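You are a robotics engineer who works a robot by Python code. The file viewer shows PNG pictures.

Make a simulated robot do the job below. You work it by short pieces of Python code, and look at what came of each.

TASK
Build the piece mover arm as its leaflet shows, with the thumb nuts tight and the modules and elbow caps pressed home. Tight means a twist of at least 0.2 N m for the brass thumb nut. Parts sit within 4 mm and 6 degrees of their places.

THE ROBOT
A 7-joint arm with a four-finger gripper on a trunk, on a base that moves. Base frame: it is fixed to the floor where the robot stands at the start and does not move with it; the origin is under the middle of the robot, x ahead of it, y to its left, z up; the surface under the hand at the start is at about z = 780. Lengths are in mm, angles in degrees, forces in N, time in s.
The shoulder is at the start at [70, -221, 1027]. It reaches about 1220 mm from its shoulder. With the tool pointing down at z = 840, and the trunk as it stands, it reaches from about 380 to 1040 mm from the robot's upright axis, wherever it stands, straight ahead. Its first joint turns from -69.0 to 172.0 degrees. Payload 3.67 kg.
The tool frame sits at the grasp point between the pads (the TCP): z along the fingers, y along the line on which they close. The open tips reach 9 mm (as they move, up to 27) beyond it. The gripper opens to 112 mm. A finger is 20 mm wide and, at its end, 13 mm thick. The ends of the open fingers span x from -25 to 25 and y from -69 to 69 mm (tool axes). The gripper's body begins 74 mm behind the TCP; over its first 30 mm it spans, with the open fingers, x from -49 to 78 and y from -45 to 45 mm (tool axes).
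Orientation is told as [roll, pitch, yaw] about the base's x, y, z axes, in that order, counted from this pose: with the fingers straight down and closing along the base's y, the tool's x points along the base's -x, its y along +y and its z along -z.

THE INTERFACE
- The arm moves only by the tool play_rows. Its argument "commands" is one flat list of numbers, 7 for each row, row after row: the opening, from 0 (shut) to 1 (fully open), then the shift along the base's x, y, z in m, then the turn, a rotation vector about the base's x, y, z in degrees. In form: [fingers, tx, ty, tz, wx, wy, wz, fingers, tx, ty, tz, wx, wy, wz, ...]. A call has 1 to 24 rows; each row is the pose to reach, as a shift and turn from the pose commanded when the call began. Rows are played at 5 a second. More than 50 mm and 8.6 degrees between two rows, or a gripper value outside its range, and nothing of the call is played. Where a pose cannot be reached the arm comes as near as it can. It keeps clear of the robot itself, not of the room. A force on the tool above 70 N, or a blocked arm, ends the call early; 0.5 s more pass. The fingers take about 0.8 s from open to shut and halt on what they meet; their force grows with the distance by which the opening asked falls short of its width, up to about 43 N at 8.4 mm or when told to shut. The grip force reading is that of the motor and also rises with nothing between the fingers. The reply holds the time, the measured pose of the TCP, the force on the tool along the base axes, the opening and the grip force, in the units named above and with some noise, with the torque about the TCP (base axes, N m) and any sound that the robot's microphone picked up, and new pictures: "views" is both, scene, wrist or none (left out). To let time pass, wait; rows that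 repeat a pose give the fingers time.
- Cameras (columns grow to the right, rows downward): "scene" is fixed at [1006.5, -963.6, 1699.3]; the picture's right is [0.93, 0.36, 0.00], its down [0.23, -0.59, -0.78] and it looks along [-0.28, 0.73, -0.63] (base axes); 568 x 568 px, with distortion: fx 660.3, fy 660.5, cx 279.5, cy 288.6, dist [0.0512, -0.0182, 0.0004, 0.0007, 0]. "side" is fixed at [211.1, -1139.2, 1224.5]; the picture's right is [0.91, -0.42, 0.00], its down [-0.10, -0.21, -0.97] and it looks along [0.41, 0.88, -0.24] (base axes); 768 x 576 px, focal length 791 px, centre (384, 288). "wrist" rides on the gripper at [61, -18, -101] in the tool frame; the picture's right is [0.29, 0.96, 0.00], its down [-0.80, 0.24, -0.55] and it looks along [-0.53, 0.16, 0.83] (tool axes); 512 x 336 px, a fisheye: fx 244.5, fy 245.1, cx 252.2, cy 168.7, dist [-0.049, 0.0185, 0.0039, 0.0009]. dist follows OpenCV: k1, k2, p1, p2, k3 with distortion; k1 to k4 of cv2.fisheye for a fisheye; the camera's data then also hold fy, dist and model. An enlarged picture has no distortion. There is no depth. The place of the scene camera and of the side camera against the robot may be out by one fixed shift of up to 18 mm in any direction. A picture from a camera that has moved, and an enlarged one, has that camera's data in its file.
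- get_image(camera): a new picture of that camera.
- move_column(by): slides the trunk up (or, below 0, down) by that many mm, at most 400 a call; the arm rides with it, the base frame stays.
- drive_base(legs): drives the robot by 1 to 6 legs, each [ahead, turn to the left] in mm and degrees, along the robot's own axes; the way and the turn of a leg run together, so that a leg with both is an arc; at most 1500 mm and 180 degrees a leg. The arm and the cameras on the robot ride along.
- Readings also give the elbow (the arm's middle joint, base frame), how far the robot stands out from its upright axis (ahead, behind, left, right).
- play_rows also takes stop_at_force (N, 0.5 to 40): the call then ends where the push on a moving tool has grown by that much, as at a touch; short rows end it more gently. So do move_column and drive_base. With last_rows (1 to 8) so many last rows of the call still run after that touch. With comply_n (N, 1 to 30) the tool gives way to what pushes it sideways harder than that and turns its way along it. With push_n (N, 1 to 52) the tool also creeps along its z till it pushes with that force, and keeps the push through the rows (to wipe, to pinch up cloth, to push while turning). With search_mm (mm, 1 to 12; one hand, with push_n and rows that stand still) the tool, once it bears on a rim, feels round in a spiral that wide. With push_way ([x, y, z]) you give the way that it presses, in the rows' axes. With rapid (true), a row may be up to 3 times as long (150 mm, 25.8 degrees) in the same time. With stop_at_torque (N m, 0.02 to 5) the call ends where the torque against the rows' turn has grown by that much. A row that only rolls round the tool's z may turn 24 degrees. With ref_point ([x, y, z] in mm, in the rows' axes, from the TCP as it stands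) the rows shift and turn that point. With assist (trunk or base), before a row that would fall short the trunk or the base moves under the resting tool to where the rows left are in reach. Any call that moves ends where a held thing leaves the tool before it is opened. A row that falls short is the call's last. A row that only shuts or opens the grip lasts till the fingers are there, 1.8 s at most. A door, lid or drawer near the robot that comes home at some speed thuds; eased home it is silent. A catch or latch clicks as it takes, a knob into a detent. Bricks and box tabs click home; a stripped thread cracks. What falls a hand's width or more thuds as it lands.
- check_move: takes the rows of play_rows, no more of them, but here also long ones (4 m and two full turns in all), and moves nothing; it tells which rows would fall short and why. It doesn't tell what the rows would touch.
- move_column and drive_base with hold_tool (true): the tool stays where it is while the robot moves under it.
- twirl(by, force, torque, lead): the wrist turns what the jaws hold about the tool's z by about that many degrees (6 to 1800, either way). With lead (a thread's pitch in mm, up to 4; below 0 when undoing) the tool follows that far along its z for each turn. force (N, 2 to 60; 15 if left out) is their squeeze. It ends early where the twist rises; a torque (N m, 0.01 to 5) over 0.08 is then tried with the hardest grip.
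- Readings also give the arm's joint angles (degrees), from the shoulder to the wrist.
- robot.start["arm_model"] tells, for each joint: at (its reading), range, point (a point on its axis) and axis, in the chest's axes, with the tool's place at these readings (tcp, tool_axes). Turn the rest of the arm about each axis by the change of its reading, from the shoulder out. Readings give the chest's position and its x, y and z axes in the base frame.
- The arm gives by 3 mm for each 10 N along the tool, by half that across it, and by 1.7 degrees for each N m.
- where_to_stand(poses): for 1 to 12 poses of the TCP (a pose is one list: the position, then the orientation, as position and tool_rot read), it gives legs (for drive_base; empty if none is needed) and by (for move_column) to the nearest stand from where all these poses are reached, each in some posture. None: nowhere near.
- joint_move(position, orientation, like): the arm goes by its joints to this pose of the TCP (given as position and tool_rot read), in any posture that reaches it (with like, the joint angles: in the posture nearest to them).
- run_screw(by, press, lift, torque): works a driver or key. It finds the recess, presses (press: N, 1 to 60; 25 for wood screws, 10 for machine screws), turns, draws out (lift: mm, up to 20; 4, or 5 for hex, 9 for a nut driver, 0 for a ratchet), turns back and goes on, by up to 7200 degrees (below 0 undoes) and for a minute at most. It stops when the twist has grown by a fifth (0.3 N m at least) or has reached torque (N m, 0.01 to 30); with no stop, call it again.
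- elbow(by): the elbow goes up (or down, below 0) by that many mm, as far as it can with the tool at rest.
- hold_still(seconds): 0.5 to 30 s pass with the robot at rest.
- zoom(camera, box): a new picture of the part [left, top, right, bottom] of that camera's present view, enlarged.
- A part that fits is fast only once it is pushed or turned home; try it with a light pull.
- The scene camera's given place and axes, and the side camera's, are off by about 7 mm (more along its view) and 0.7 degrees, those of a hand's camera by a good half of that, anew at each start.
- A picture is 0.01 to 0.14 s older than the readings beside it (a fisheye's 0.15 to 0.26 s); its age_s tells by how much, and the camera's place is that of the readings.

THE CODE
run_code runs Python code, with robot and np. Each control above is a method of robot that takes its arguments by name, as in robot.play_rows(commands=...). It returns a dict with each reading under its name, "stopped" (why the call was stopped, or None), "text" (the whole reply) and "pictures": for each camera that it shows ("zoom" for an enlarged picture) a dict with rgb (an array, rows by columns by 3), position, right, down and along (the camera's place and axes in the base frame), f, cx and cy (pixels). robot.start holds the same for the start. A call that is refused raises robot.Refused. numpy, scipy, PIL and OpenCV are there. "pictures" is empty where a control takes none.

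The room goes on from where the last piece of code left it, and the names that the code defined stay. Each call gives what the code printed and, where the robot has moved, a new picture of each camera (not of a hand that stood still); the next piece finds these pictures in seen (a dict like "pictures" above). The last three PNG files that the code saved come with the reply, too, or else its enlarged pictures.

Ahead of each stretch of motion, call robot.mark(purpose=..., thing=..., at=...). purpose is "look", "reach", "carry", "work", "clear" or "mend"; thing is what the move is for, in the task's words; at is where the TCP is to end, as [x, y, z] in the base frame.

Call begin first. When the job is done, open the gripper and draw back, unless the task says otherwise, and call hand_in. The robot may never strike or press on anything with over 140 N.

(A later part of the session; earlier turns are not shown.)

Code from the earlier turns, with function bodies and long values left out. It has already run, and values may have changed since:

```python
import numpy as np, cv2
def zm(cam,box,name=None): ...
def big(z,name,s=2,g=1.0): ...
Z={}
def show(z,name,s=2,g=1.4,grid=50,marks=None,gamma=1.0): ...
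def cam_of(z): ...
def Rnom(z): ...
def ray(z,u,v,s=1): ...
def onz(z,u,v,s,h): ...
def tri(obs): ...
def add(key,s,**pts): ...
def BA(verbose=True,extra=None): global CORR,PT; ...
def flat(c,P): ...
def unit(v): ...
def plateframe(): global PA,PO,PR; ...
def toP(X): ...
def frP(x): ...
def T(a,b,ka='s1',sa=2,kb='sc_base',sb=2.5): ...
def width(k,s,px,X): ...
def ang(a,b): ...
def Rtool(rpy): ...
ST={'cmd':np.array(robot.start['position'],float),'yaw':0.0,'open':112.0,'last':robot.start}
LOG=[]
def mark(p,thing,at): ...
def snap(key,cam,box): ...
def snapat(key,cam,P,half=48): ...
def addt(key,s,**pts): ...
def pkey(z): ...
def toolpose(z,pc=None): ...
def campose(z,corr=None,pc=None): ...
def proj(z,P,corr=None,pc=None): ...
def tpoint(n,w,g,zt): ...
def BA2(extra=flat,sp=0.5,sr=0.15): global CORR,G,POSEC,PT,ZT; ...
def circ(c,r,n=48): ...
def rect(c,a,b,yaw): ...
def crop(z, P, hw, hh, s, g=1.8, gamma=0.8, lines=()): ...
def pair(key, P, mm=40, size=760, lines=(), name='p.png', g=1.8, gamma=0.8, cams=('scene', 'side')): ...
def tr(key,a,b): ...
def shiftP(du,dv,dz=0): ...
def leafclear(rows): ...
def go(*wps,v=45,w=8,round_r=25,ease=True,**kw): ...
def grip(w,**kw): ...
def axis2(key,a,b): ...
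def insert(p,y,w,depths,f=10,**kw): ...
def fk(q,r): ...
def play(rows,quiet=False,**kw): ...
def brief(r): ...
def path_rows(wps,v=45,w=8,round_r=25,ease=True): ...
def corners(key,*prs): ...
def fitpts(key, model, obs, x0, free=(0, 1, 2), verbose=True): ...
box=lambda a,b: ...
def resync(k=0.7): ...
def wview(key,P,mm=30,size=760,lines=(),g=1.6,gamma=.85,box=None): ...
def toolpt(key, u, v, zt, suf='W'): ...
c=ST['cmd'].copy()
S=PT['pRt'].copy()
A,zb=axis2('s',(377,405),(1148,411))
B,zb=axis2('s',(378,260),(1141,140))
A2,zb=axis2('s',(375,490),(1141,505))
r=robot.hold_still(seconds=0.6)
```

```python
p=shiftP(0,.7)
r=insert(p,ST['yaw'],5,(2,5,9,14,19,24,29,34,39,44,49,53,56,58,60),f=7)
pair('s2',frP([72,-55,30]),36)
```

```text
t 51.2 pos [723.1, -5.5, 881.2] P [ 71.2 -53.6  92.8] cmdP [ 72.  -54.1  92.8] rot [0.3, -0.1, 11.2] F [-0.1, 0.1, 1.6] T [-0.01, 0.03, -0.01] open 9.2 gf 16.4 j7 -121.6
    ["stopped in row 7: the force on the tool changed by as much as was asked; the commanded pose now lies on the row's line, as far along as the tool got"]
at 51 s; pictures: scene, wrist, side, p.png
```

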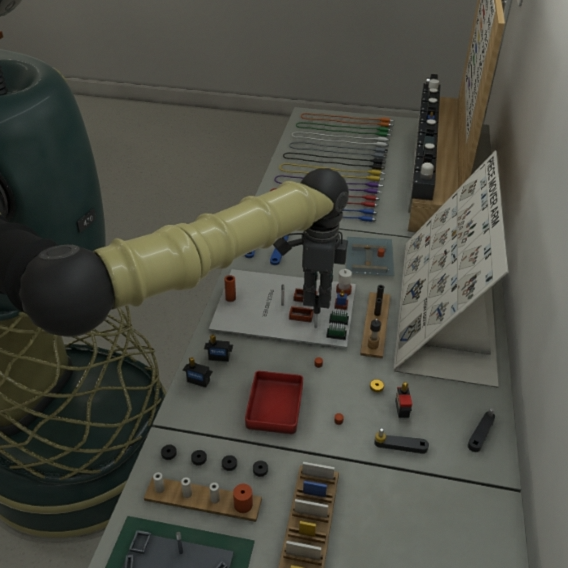

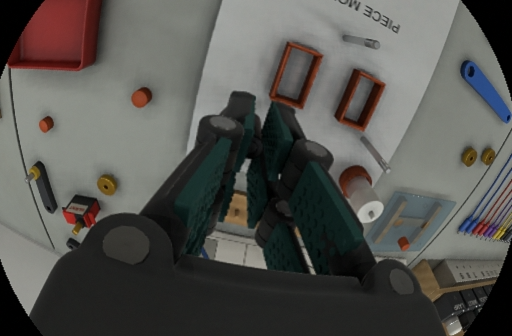

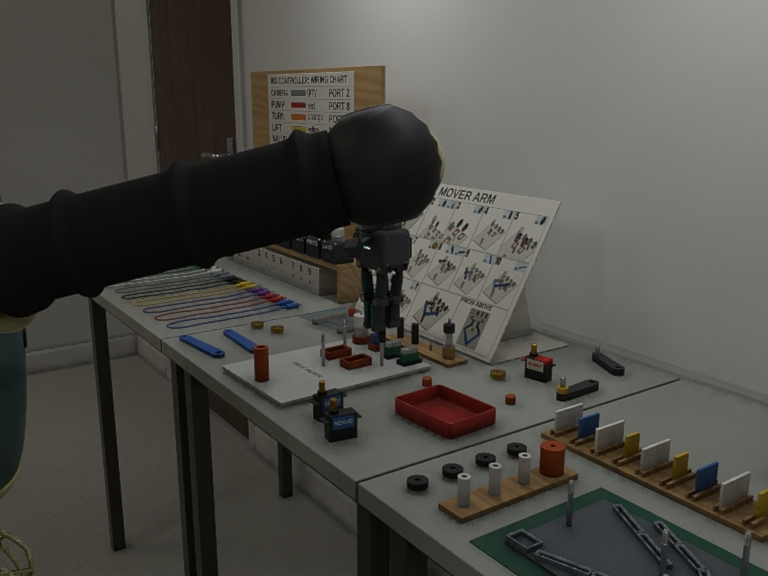

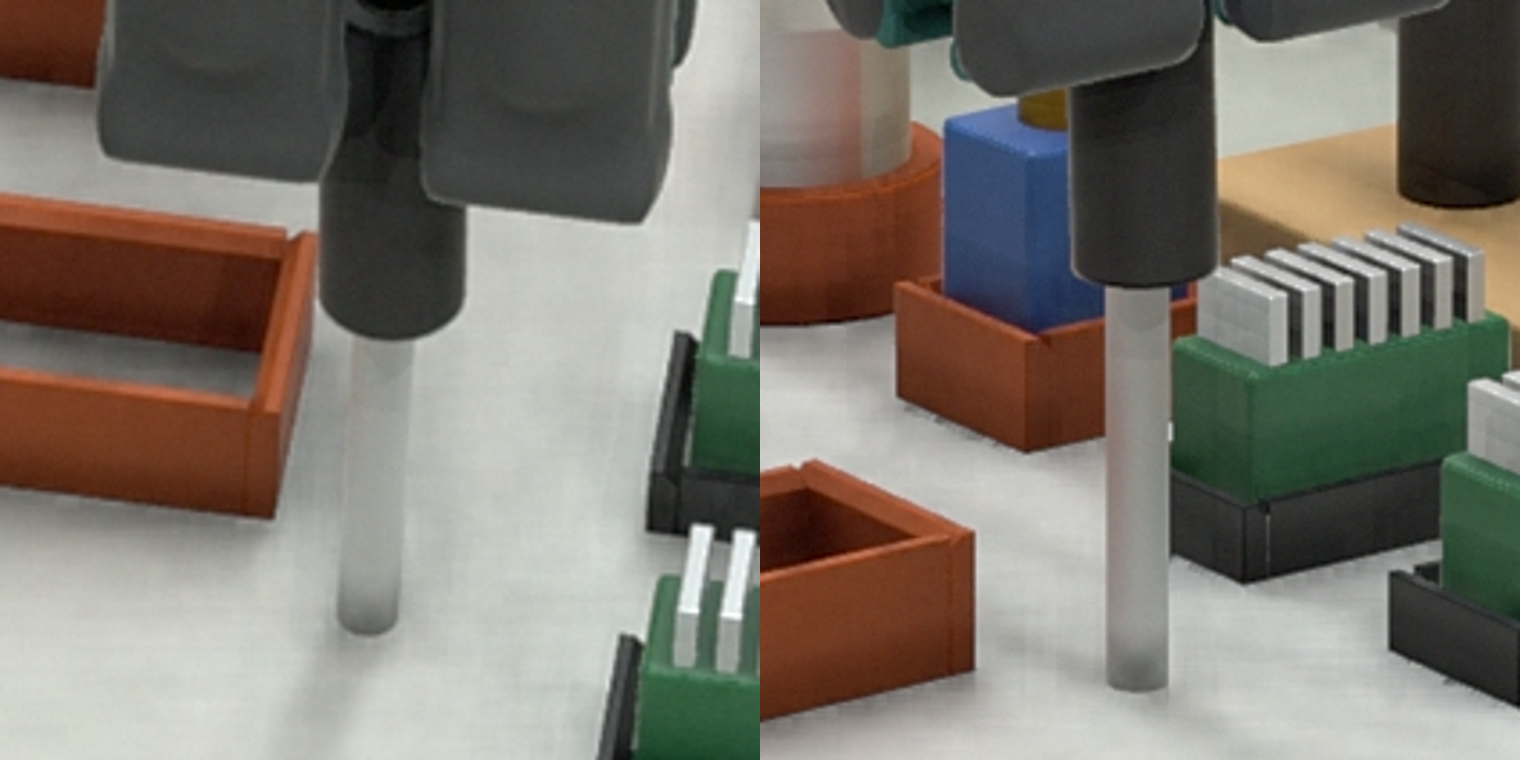

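```python
A,zb=axis2('s2',(392.5,293),(1146.5,267)); A2,_=axis2('s2',(383,350),(1137.5,300)); d=toP(A2)-toP(A); print(toP(A).round(2),toP(A2).round(2),d)
ST['cmd']+=[0,0,-.6]
p=shiftP(d[0],d[1])
r=insert(p,ST['yaw'],5,(-.6,-.2,2,6,11,16,21,26,31,35,38,40,42),f=7)
pair('s2',frP([72,-55,30]),36)
```

```text
[ 72.67 -55.19  41.35] [ 72.03 -54.61  33.62] [-0.63355843  0.57458004 -7.72635408]
t 54.5 pos [723.1, -6.2, 841.7] P [ 71.  -54.3  53.3] cmdP [ 71.3 -53.6  53.3] rot [0.3, -0.2, 11.2] F [4.0, 2.1, -0.6] T [0.03, -0.04, 0.01] open 9.2 gf 16.2 j7 -120.9
    ["stopped in row 13: the force on the tool changed by as much as was asked; the commanded pose now lies on the row's line, as far along as the tool got"]
at 54 s; pictures: scene, wrist, side, p.png
```

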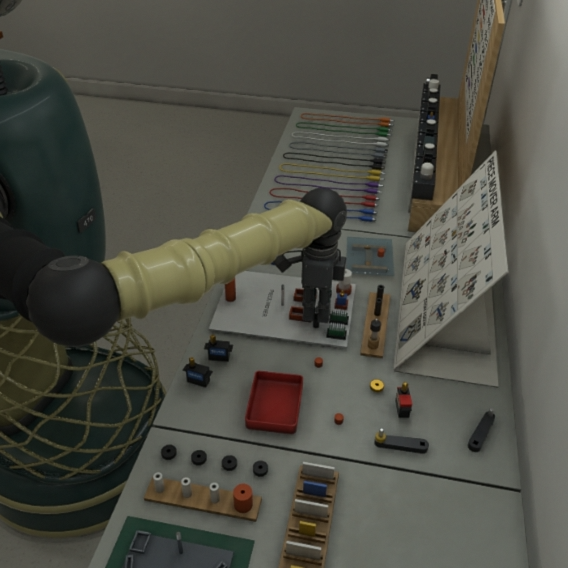

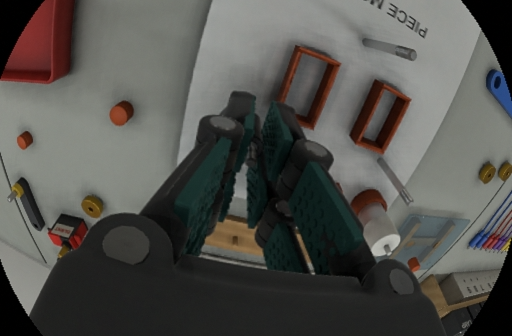

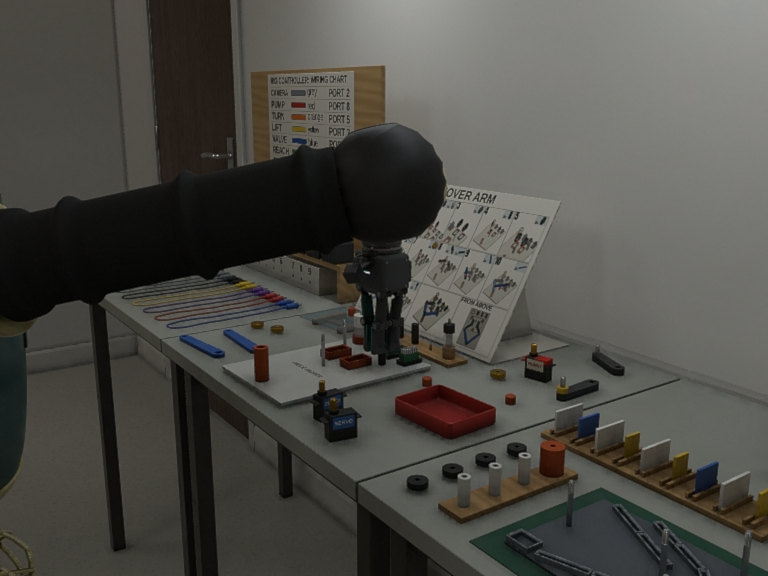

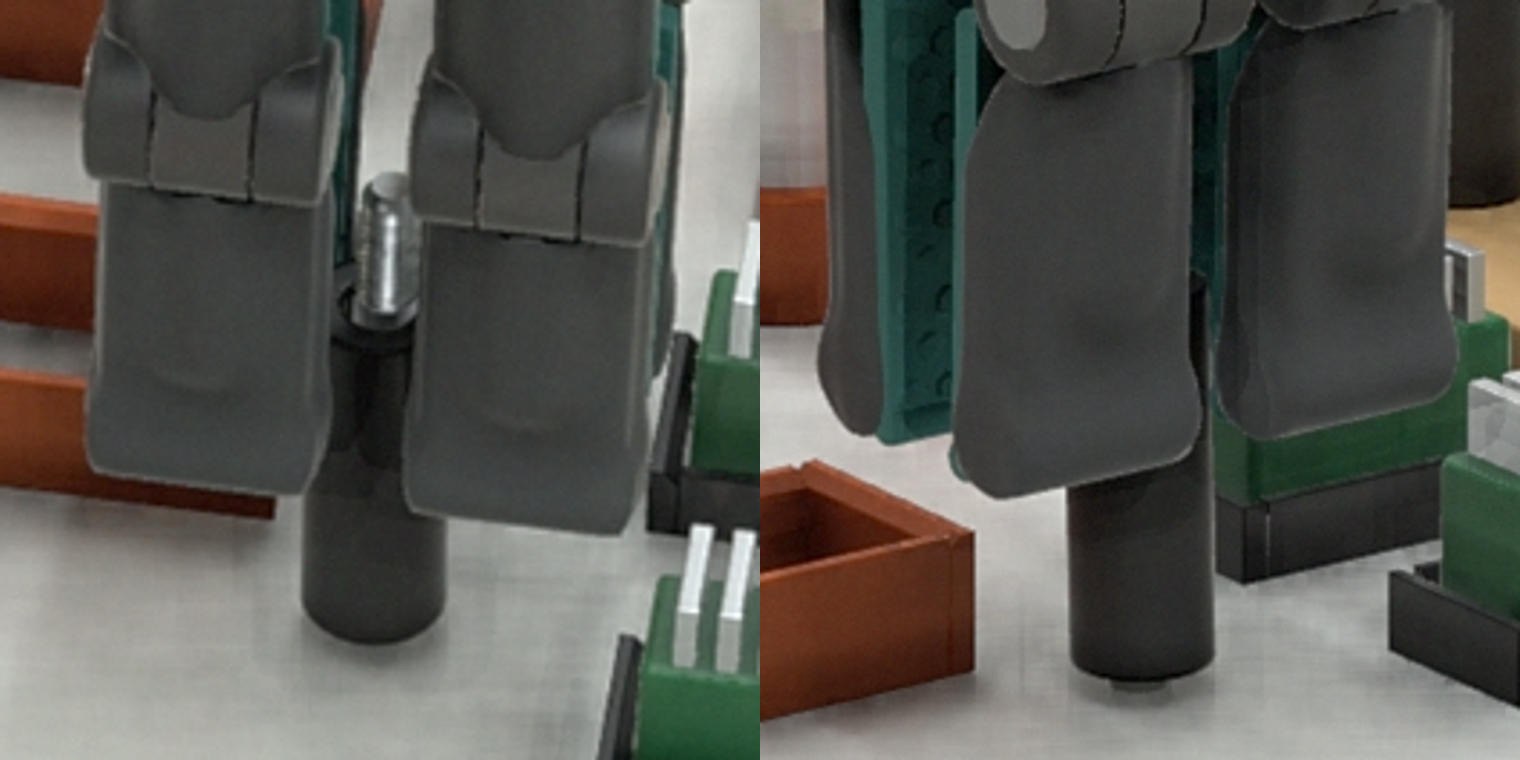

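```python
c=ST['cmd'].copy()
Q=PT['sp2']+[.6,-.3,0]
mark('clear','spacer',[c[0],c[1],878])
play([[c[0],c[1],c[2]-1,ST['yaw'],21]],quiet=True)
mark('reach','spacer',[Q[0],Q[1],833])
go((c[0],c[1],888,ST['yaw'],21),(Q[0],Q[1],888,PA,24),(Q[0],Q[1],833,PA,24),round_r=20,ease=2)
wview('s',Q,30).save('w.png')
```

```text
t 57.4 pos [829.7, 80.9, 833.4] P [192.7  10.1  45. ] cmdP [192.3   9.1  44.6] rot [0.0, 0.2, 11.3] F [0.2, 0.7, -0.7] T [-0.01, 0.05, 0.0] open 24.2 gf 0.0 j7 -129.6
at 57 s; pictures: scene, wrist, side, w.png
```

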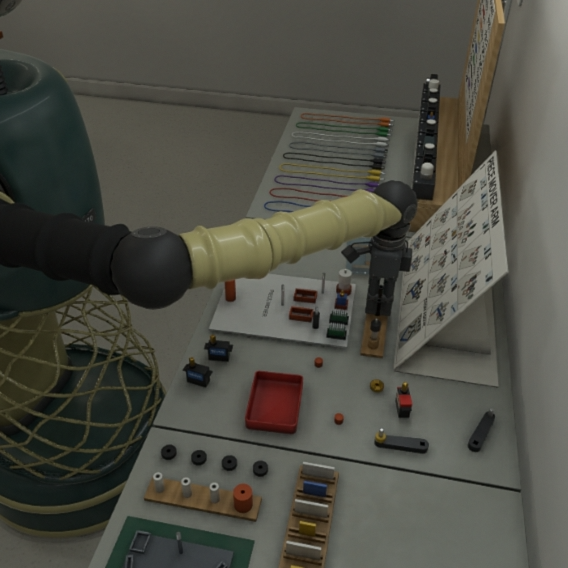

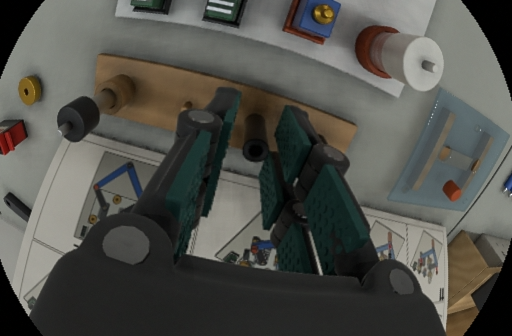

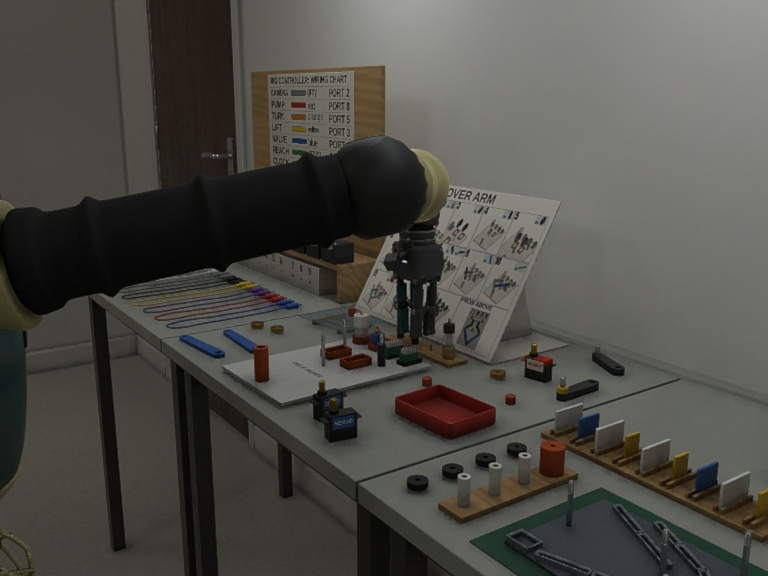

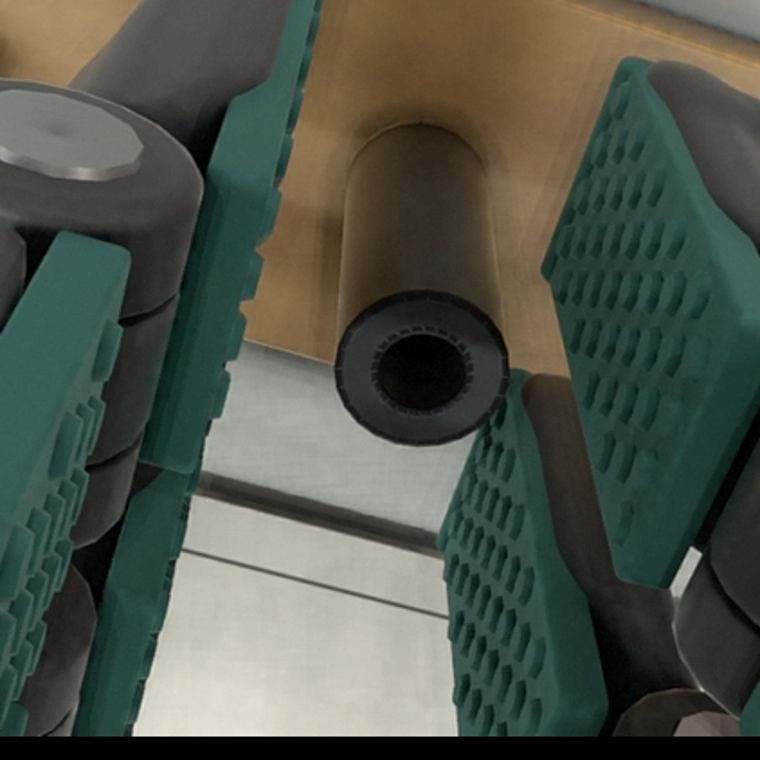

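```python
o=toolpt('s',422,368,833.4-824.4); print(o)
def center_on(o,w,dz=0):
    d=Rtool([0,0,ST['yaw']])@np.array([o[0],o[1],0]); p=ST['cmd']+d+[0,0,dz]
    return play([[*p,ST['yaw'],ST['open']],[*p,ST['yaw'],(w+ST['open'])/2],[*p,ST['yaw'],w],[*p,ST['yaw'],w]])
center_on(o,3,-1)
c=ST['cmd'].copy()
S=PT['pFt'].copy()
mark('carry','spacer',[S[0],S[1],835])
r=go((c[0],c[1],910,PA,3),(S[0],S[1],915,PA,3),(S[0],S[1],891.5,PA,3),round_r=22,ease=2)
pair('s',S+[0,0,6],24)
```

```text
[2.43404413 1.92727527 9.        ]
t 58.7 pos [826.8, 80.7, 833.9] P [189.9  10.4  45.5] cmdP [189.9  11.1  43.6] rot [0.0, 0.1, 11.3] F [0.6, -0.6, 0.1] T [0.0, 0.02, -0.01] open 12.0 gf 35.5 j7 -129.2
    ['mean force: [-0.1, 0.17, 0.13]']
t 61.4 pos [636.1, 32.2, 891.6] P [ -6.7   0.5 103.2] cmdP [ -5.9   0.1 103.1] rot [0.0, 0.1, 11.3] F [0.9, -0.1, -0.1] T [0.01, -0.02, 0.01] open 12.0 gf 35.9 j7 -111.0
at 61 s; pictures: scene, wrist, side, p.png
```

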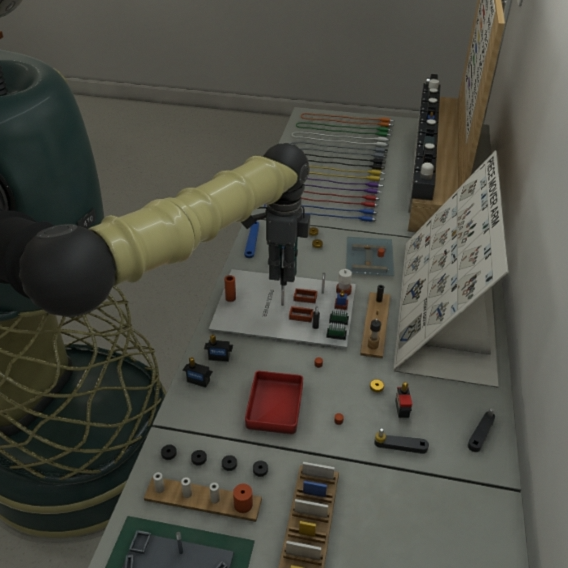

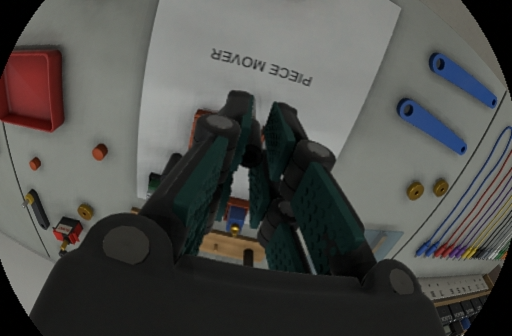

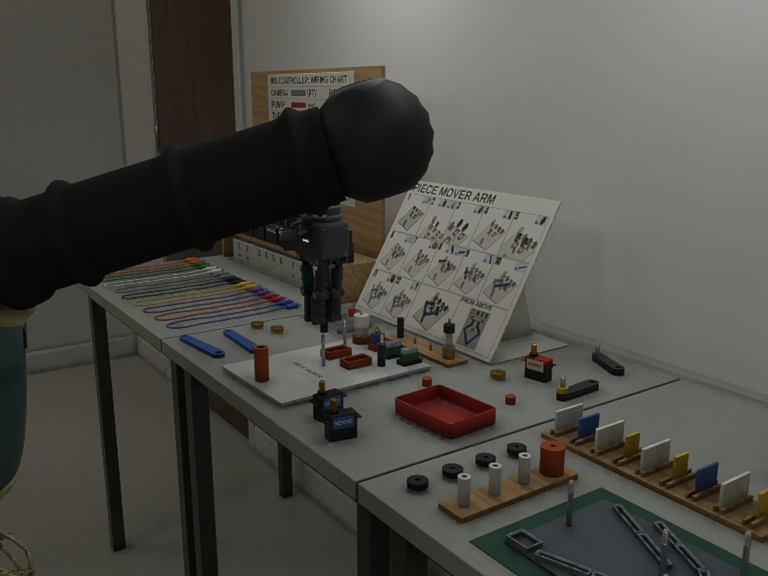

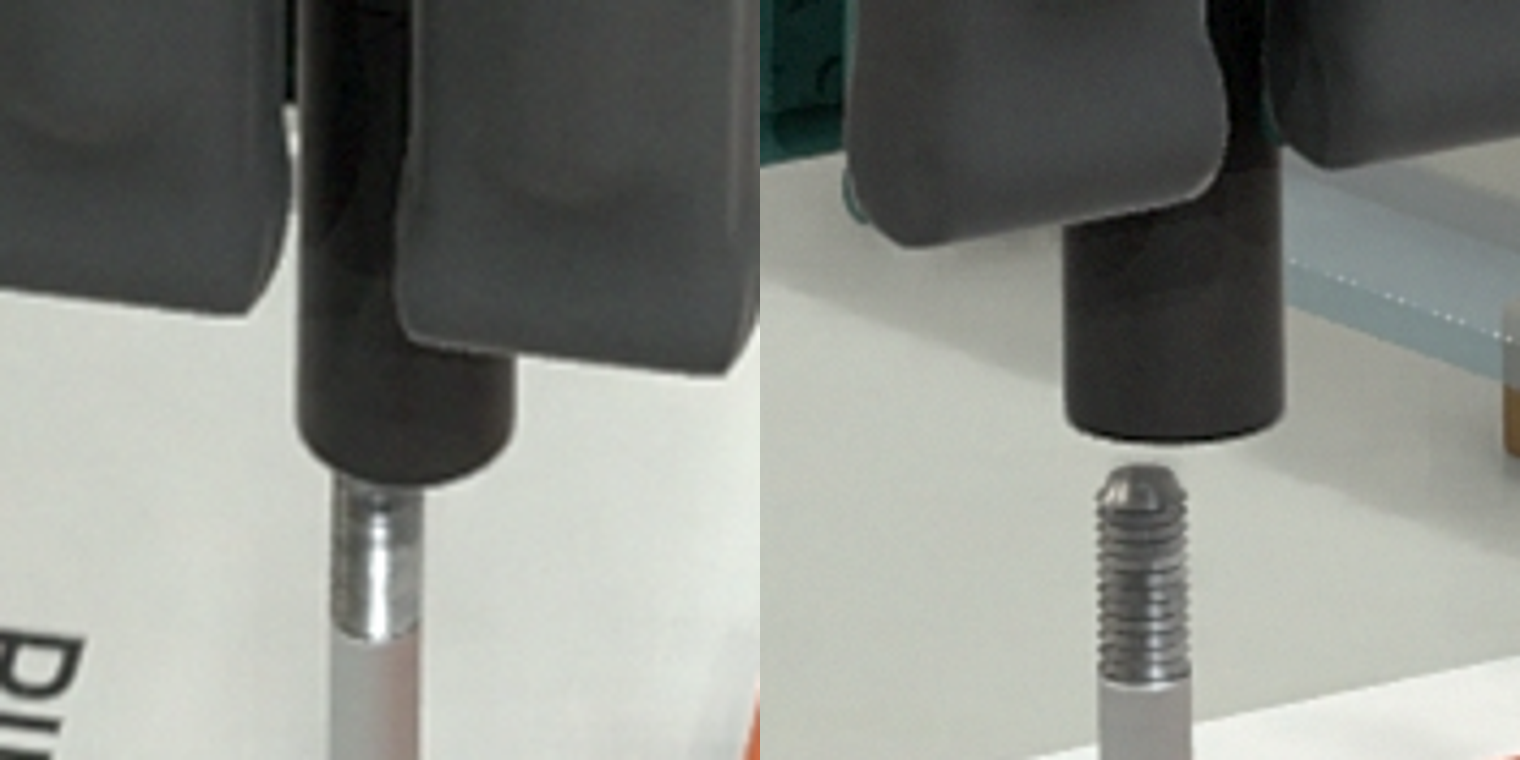

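```python
A,zb=axis2('s',(405,417),(1175,414)); A2,_=axis2('s',(377.5,500),(1142.5,500)); d=toP(A2)-toP(A); print(toP(A).round(2),toP(A2).round(2),d)
B,_=axis2('s',(407,355),(1172,230)); print(toP(B).round(2))
r0=toP(ST['last']['position'])
p=shiftP(d[0]*.8,d[1]*.8)
r=insert(p,ST['yaw'],3,(.3,1,2,5,9,14,19,24,29,34,39,44,49,53,56,58,60),f=8)
print('moved',toP(r['position'])-r0)
pair('s2',frP([-6,0,30]),36)
```

```text
[-4.11 -0.87 58.32] [-5.95  0.19 50.47] [-1.84882618  1.05881114 -7.84381934]
[-4.05 -0.83 63.29]
t 63.6 pos [634.8, 30.8, 875.0] P [-8.2 -0.6 86.6] cmdP [-7.4  1.  86.6] rot [0.1, 0.1, 11.3] F [-0.9, 1.9, 2.6] T [0.06, -0.02, 0.0] open 12.0 gf 35.8 j7 -110.4
    ["stopped in row 9: the force on the tool changed by as much as was asked; the commanded pose now lies on the row's line, as far along as the tool got"]
moved [ -1.55061365  -1.11606331 -16.6       ]
at 64 s; pictures: scene, wrist, side, p.png
```

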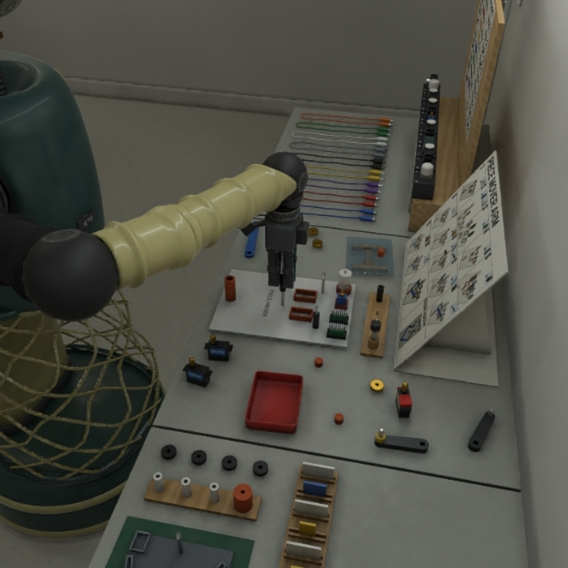

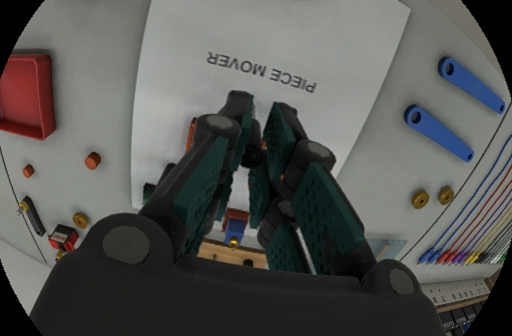

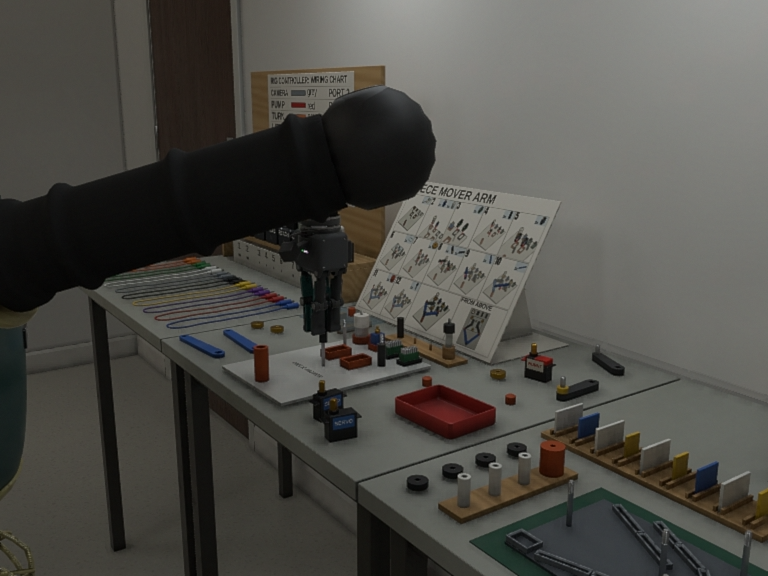

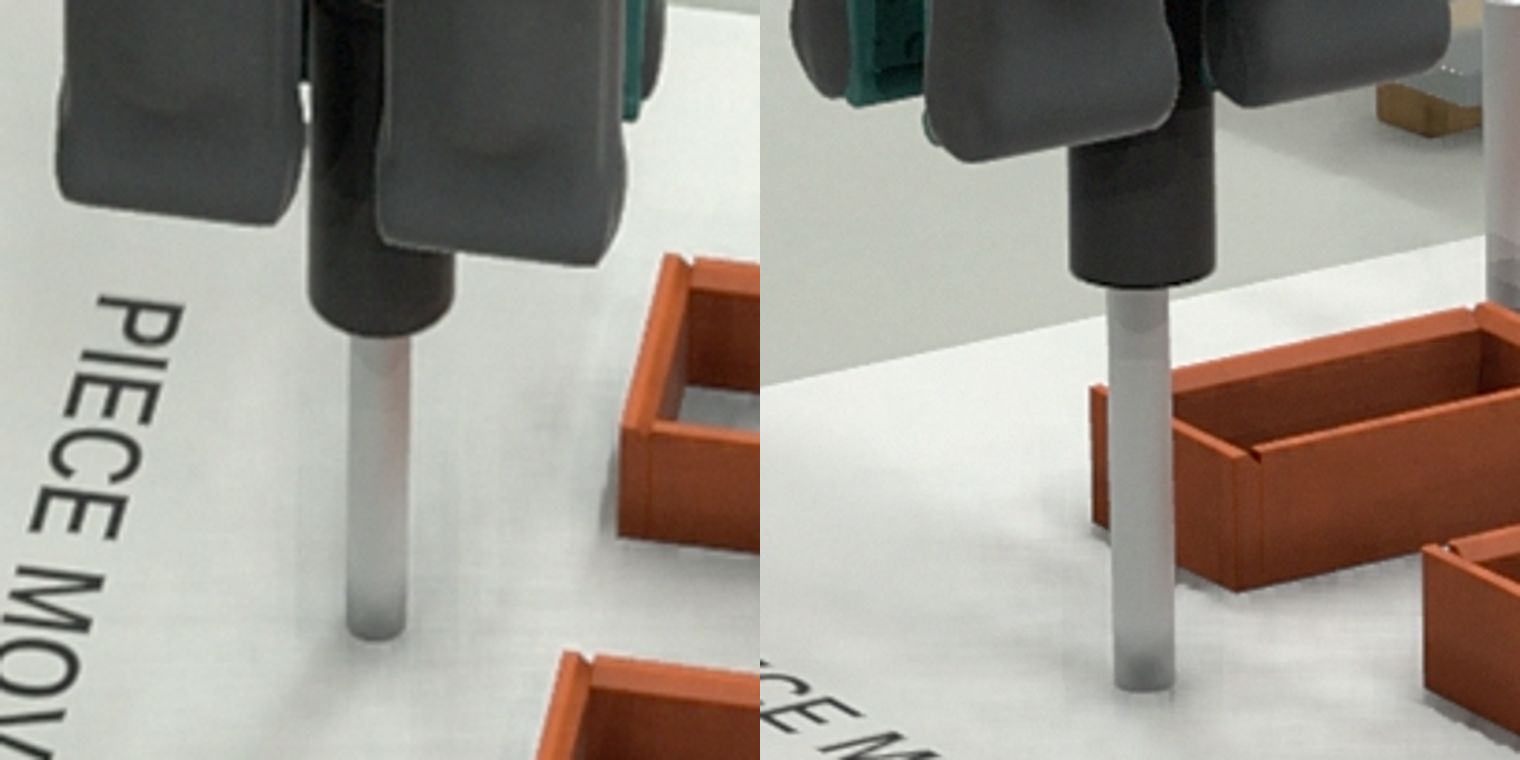

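```python
A,zb=axis2('s2',(381,293),(1142.5,267)); A2,_=axis2('s2',(380,345),(1138,300)); d=toP(A2)-toP(A); print(d)
ST['cmd']+=[0,0,-.8]
p=shiftP(0,1.0)
r=insert(p,ST['yaw'],3,(-1.2,-.6,2,6,11,16,21,26,31,35,38,40,42),f=8)
pair('s2',frP([-6,0,30]),36,size=500)
```

```text
[-0.13852203  0.699218   -6.91156446]
t 66.6 pos [634.9, 32.5, 834.3] P [-7.8  1.  45.9] cmdP [-7.4  2.  43.8] rot [0.1, 0.1, 11.3] F [-0.7, 0.4, 2.6] T [-0.02, 0.06, -0.01] open 12.0 gf 35.7 j7 -109.6
at 67 s; pictures: scene, wrist, side, p.png
```

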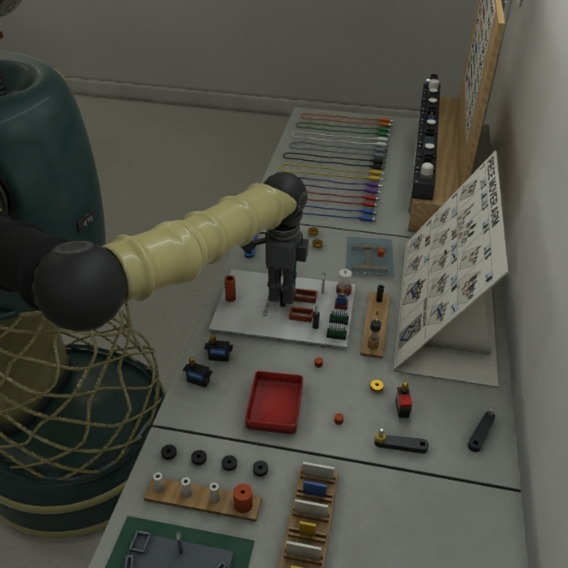

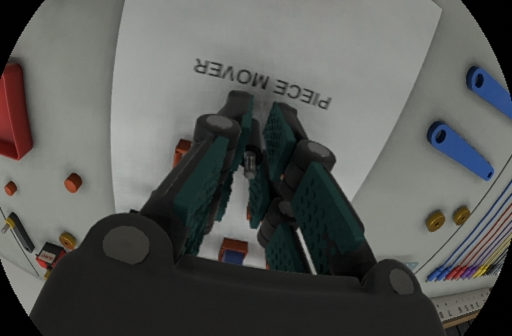

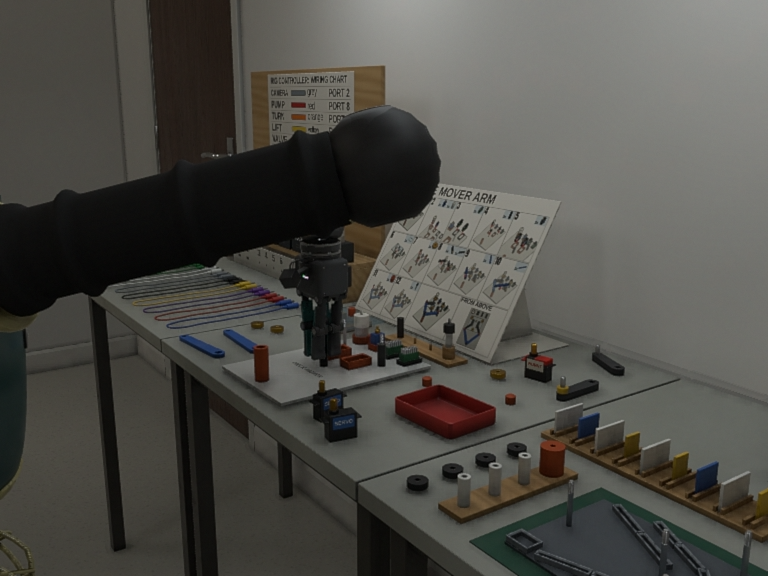

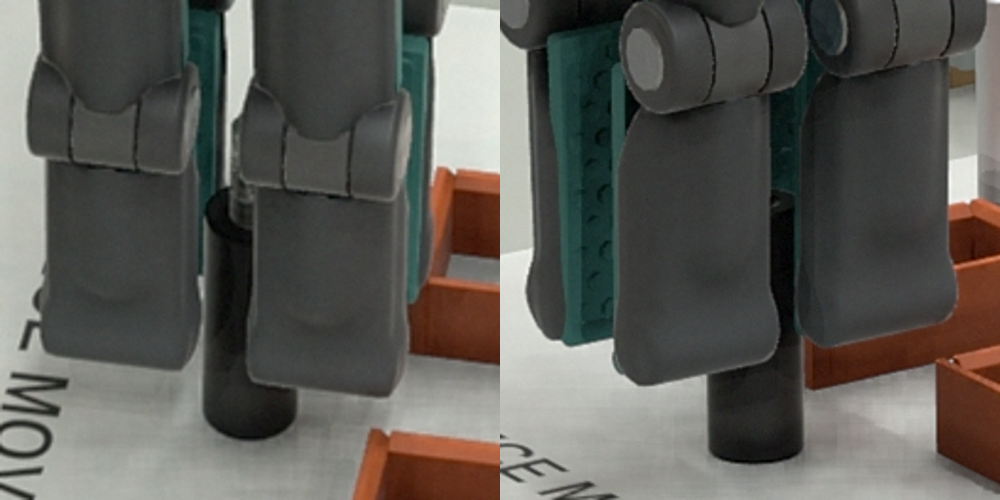

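```python
c=ST['cmd'].copy()
Q=PT['sp1']+[-.5,.3,0]
mark('clear','spacer',[c[0],c[1],878])
play([[c[0],c[1],c[2]+1,ST['yaw'],22]],quiet=True)
mark('reach','spacer',[Q[0],Q[1],834])
go((c[0],c[1],892,ST['yaw'],22),(Q[0],Q[1],895,PA,24),(Q[0],Q[1],834,PA,24),round_r=20,ease=2)
wview('s',Q,30).save('w.png')
pair('s',Q,24,size=500)
```

```text
t 70.2 pos [820.3, 124.9, 836.1] P [192.2  55.   47.7] cmdP [192.5  54.7  45.6] rot [-0.2, -0.1, 11.3] F [0.2, -0.1, 0.5] T [0.01, 0.0, 0.0] open 23.3 gf 0.0 j7 -127.4
at 70 s; pictures: scene, wrist, side, w.png, p.png
```

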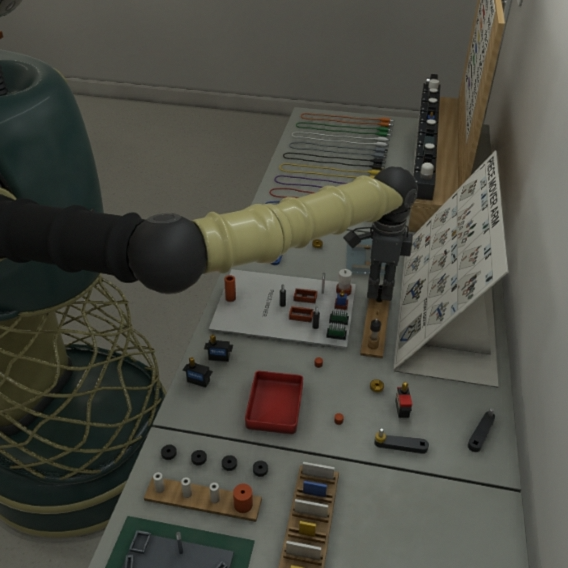

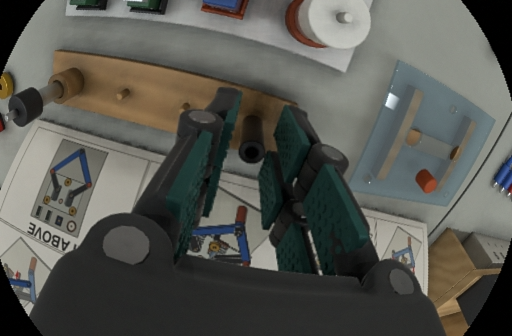

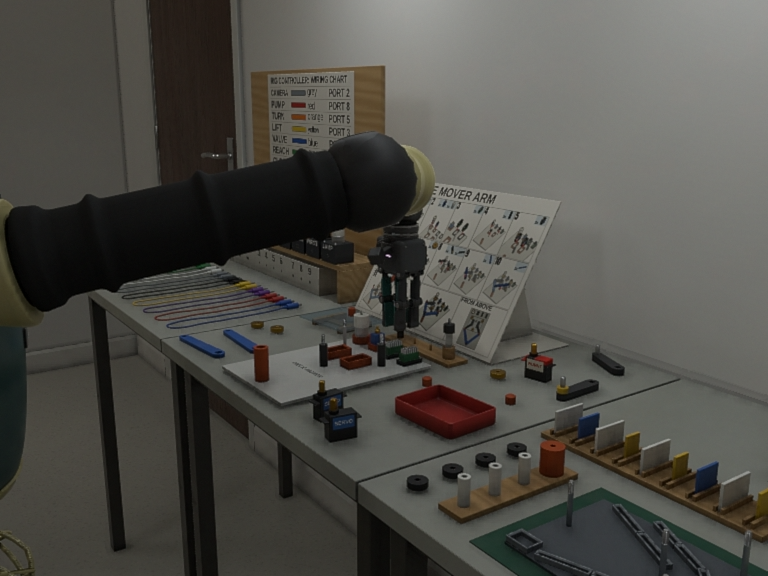

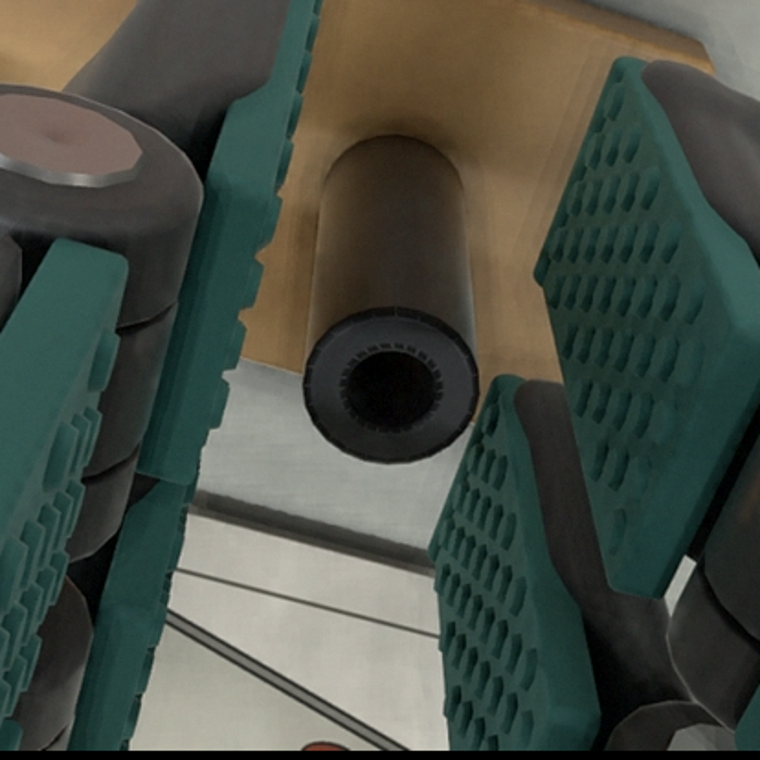

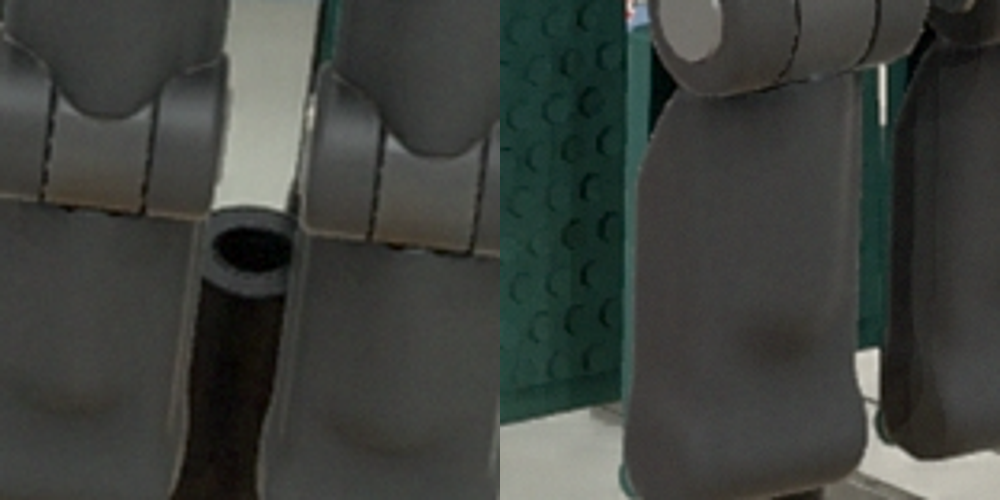

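```python
print(toolpt('s',391,386,11.7))
resync(.6)
grip(3)
c=ST['cmd'].copy()
S=PT['pLt'].copy()
mark('carry','spacer',[S[0],S[1],837])
r=go((c[0],c[1],915,PA,3),(S[0],S[1],920,PA+8,3),(S[0],S[1],894.5,PA+8,3),round_r=22,ease=2)
pair('s',S+[0,0,6],24)
```

```text
[-0.54135835  0.70316617 11.7       ]
t 70.7 pos [820.6, 124.7, 835.8] P [192.5  54.8  47.4] cmdP [192.3  54.9  46.9] rot [-0.2, -0.1, 11.3] F [0.3, 0.9, 0.4] T [0.02, 0.0, 0.01] open 8.0 gf 22.7 j7 -127.5
    ['mean force: [0.31, -0.25, 0.06]']
t 73.2 pos [701.6, 101.7, 895.3] P [ 71.3  55.7 106.9] cmdP [ 71.9  55.1 106.1] rot [0.0, -0.1, 19.2] F [-0.4, 0.5, 0.6] T [-0.02, -0.03, 0.03] open 8.0 gf 21.9 j7 -123.1
at 73 s; pictures: scene, wrist, side, p.png
```

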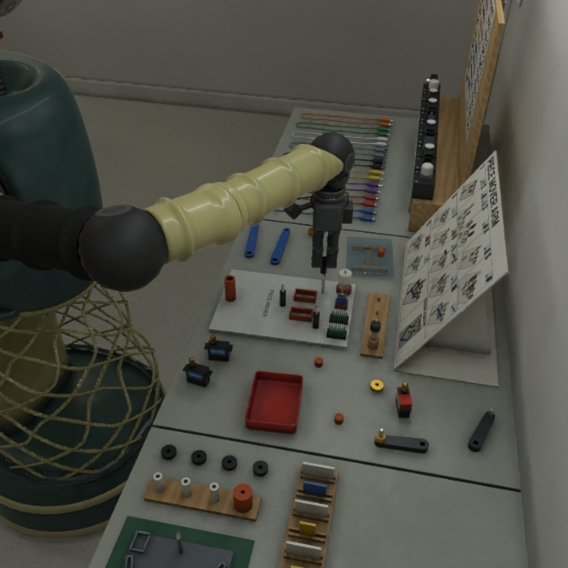

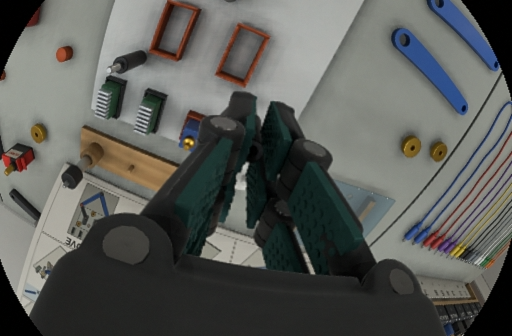

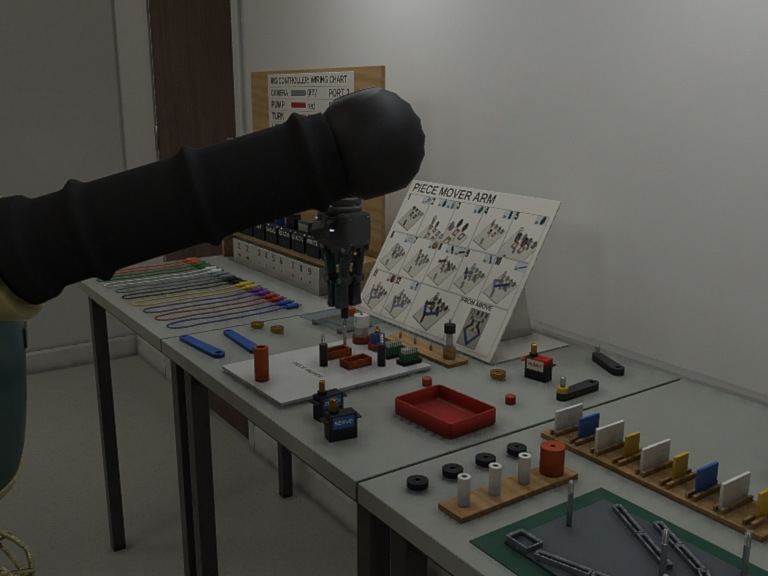

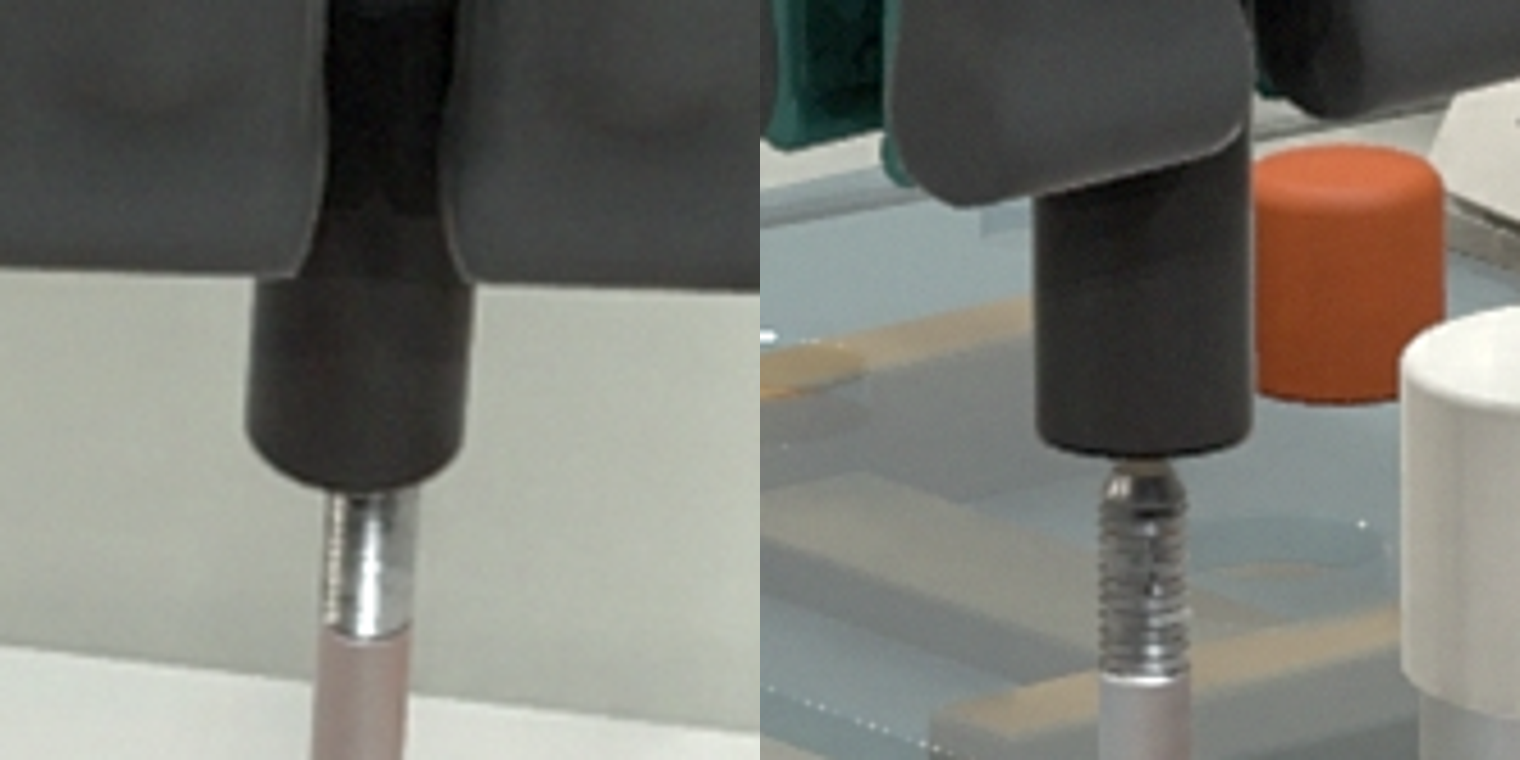

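```python
A,zb=axis2('s',(355,420),(1145.5,429)); A2,_=axis2('s',(371,500),(1143,500)); d=toP(A2)-toP(A); print(toP(A).round(2),toP(A2).round(2),d)
r0=toP(ST['last']['position'])
p=shiftP(d[0]*.75,d[1]*.75)
r=insert(p,ST['yaw'],3,(.3,1,2,5,9,14,19,24,29,34,39,44,49,53,56,58,59),f=8)
print('moved',toP(r['position'])-r0)
pair('s2',frP([72,55,30]),36)
```

```text
[70.79 53.04 57.98] [71.92 55.18 50.16] [ 1.13391331  2.13896938 -7.82172085]
t 76.8 pos [702.1, 102.4, 836.8] P [71.9 56.3 48.4] cmdP [72.7 56.7 47.1] rot [0.1, -0.1, 19.2] F [-0.9, 1.3, 0.2] T [0.0, 0.01, -0.01] open 8.0 gf 21.6 j7 -122.3
moved [  0.62825396   0.58761974 -58.5       ]
at 77 s; pictures: scene, wrist, side, p.png
```

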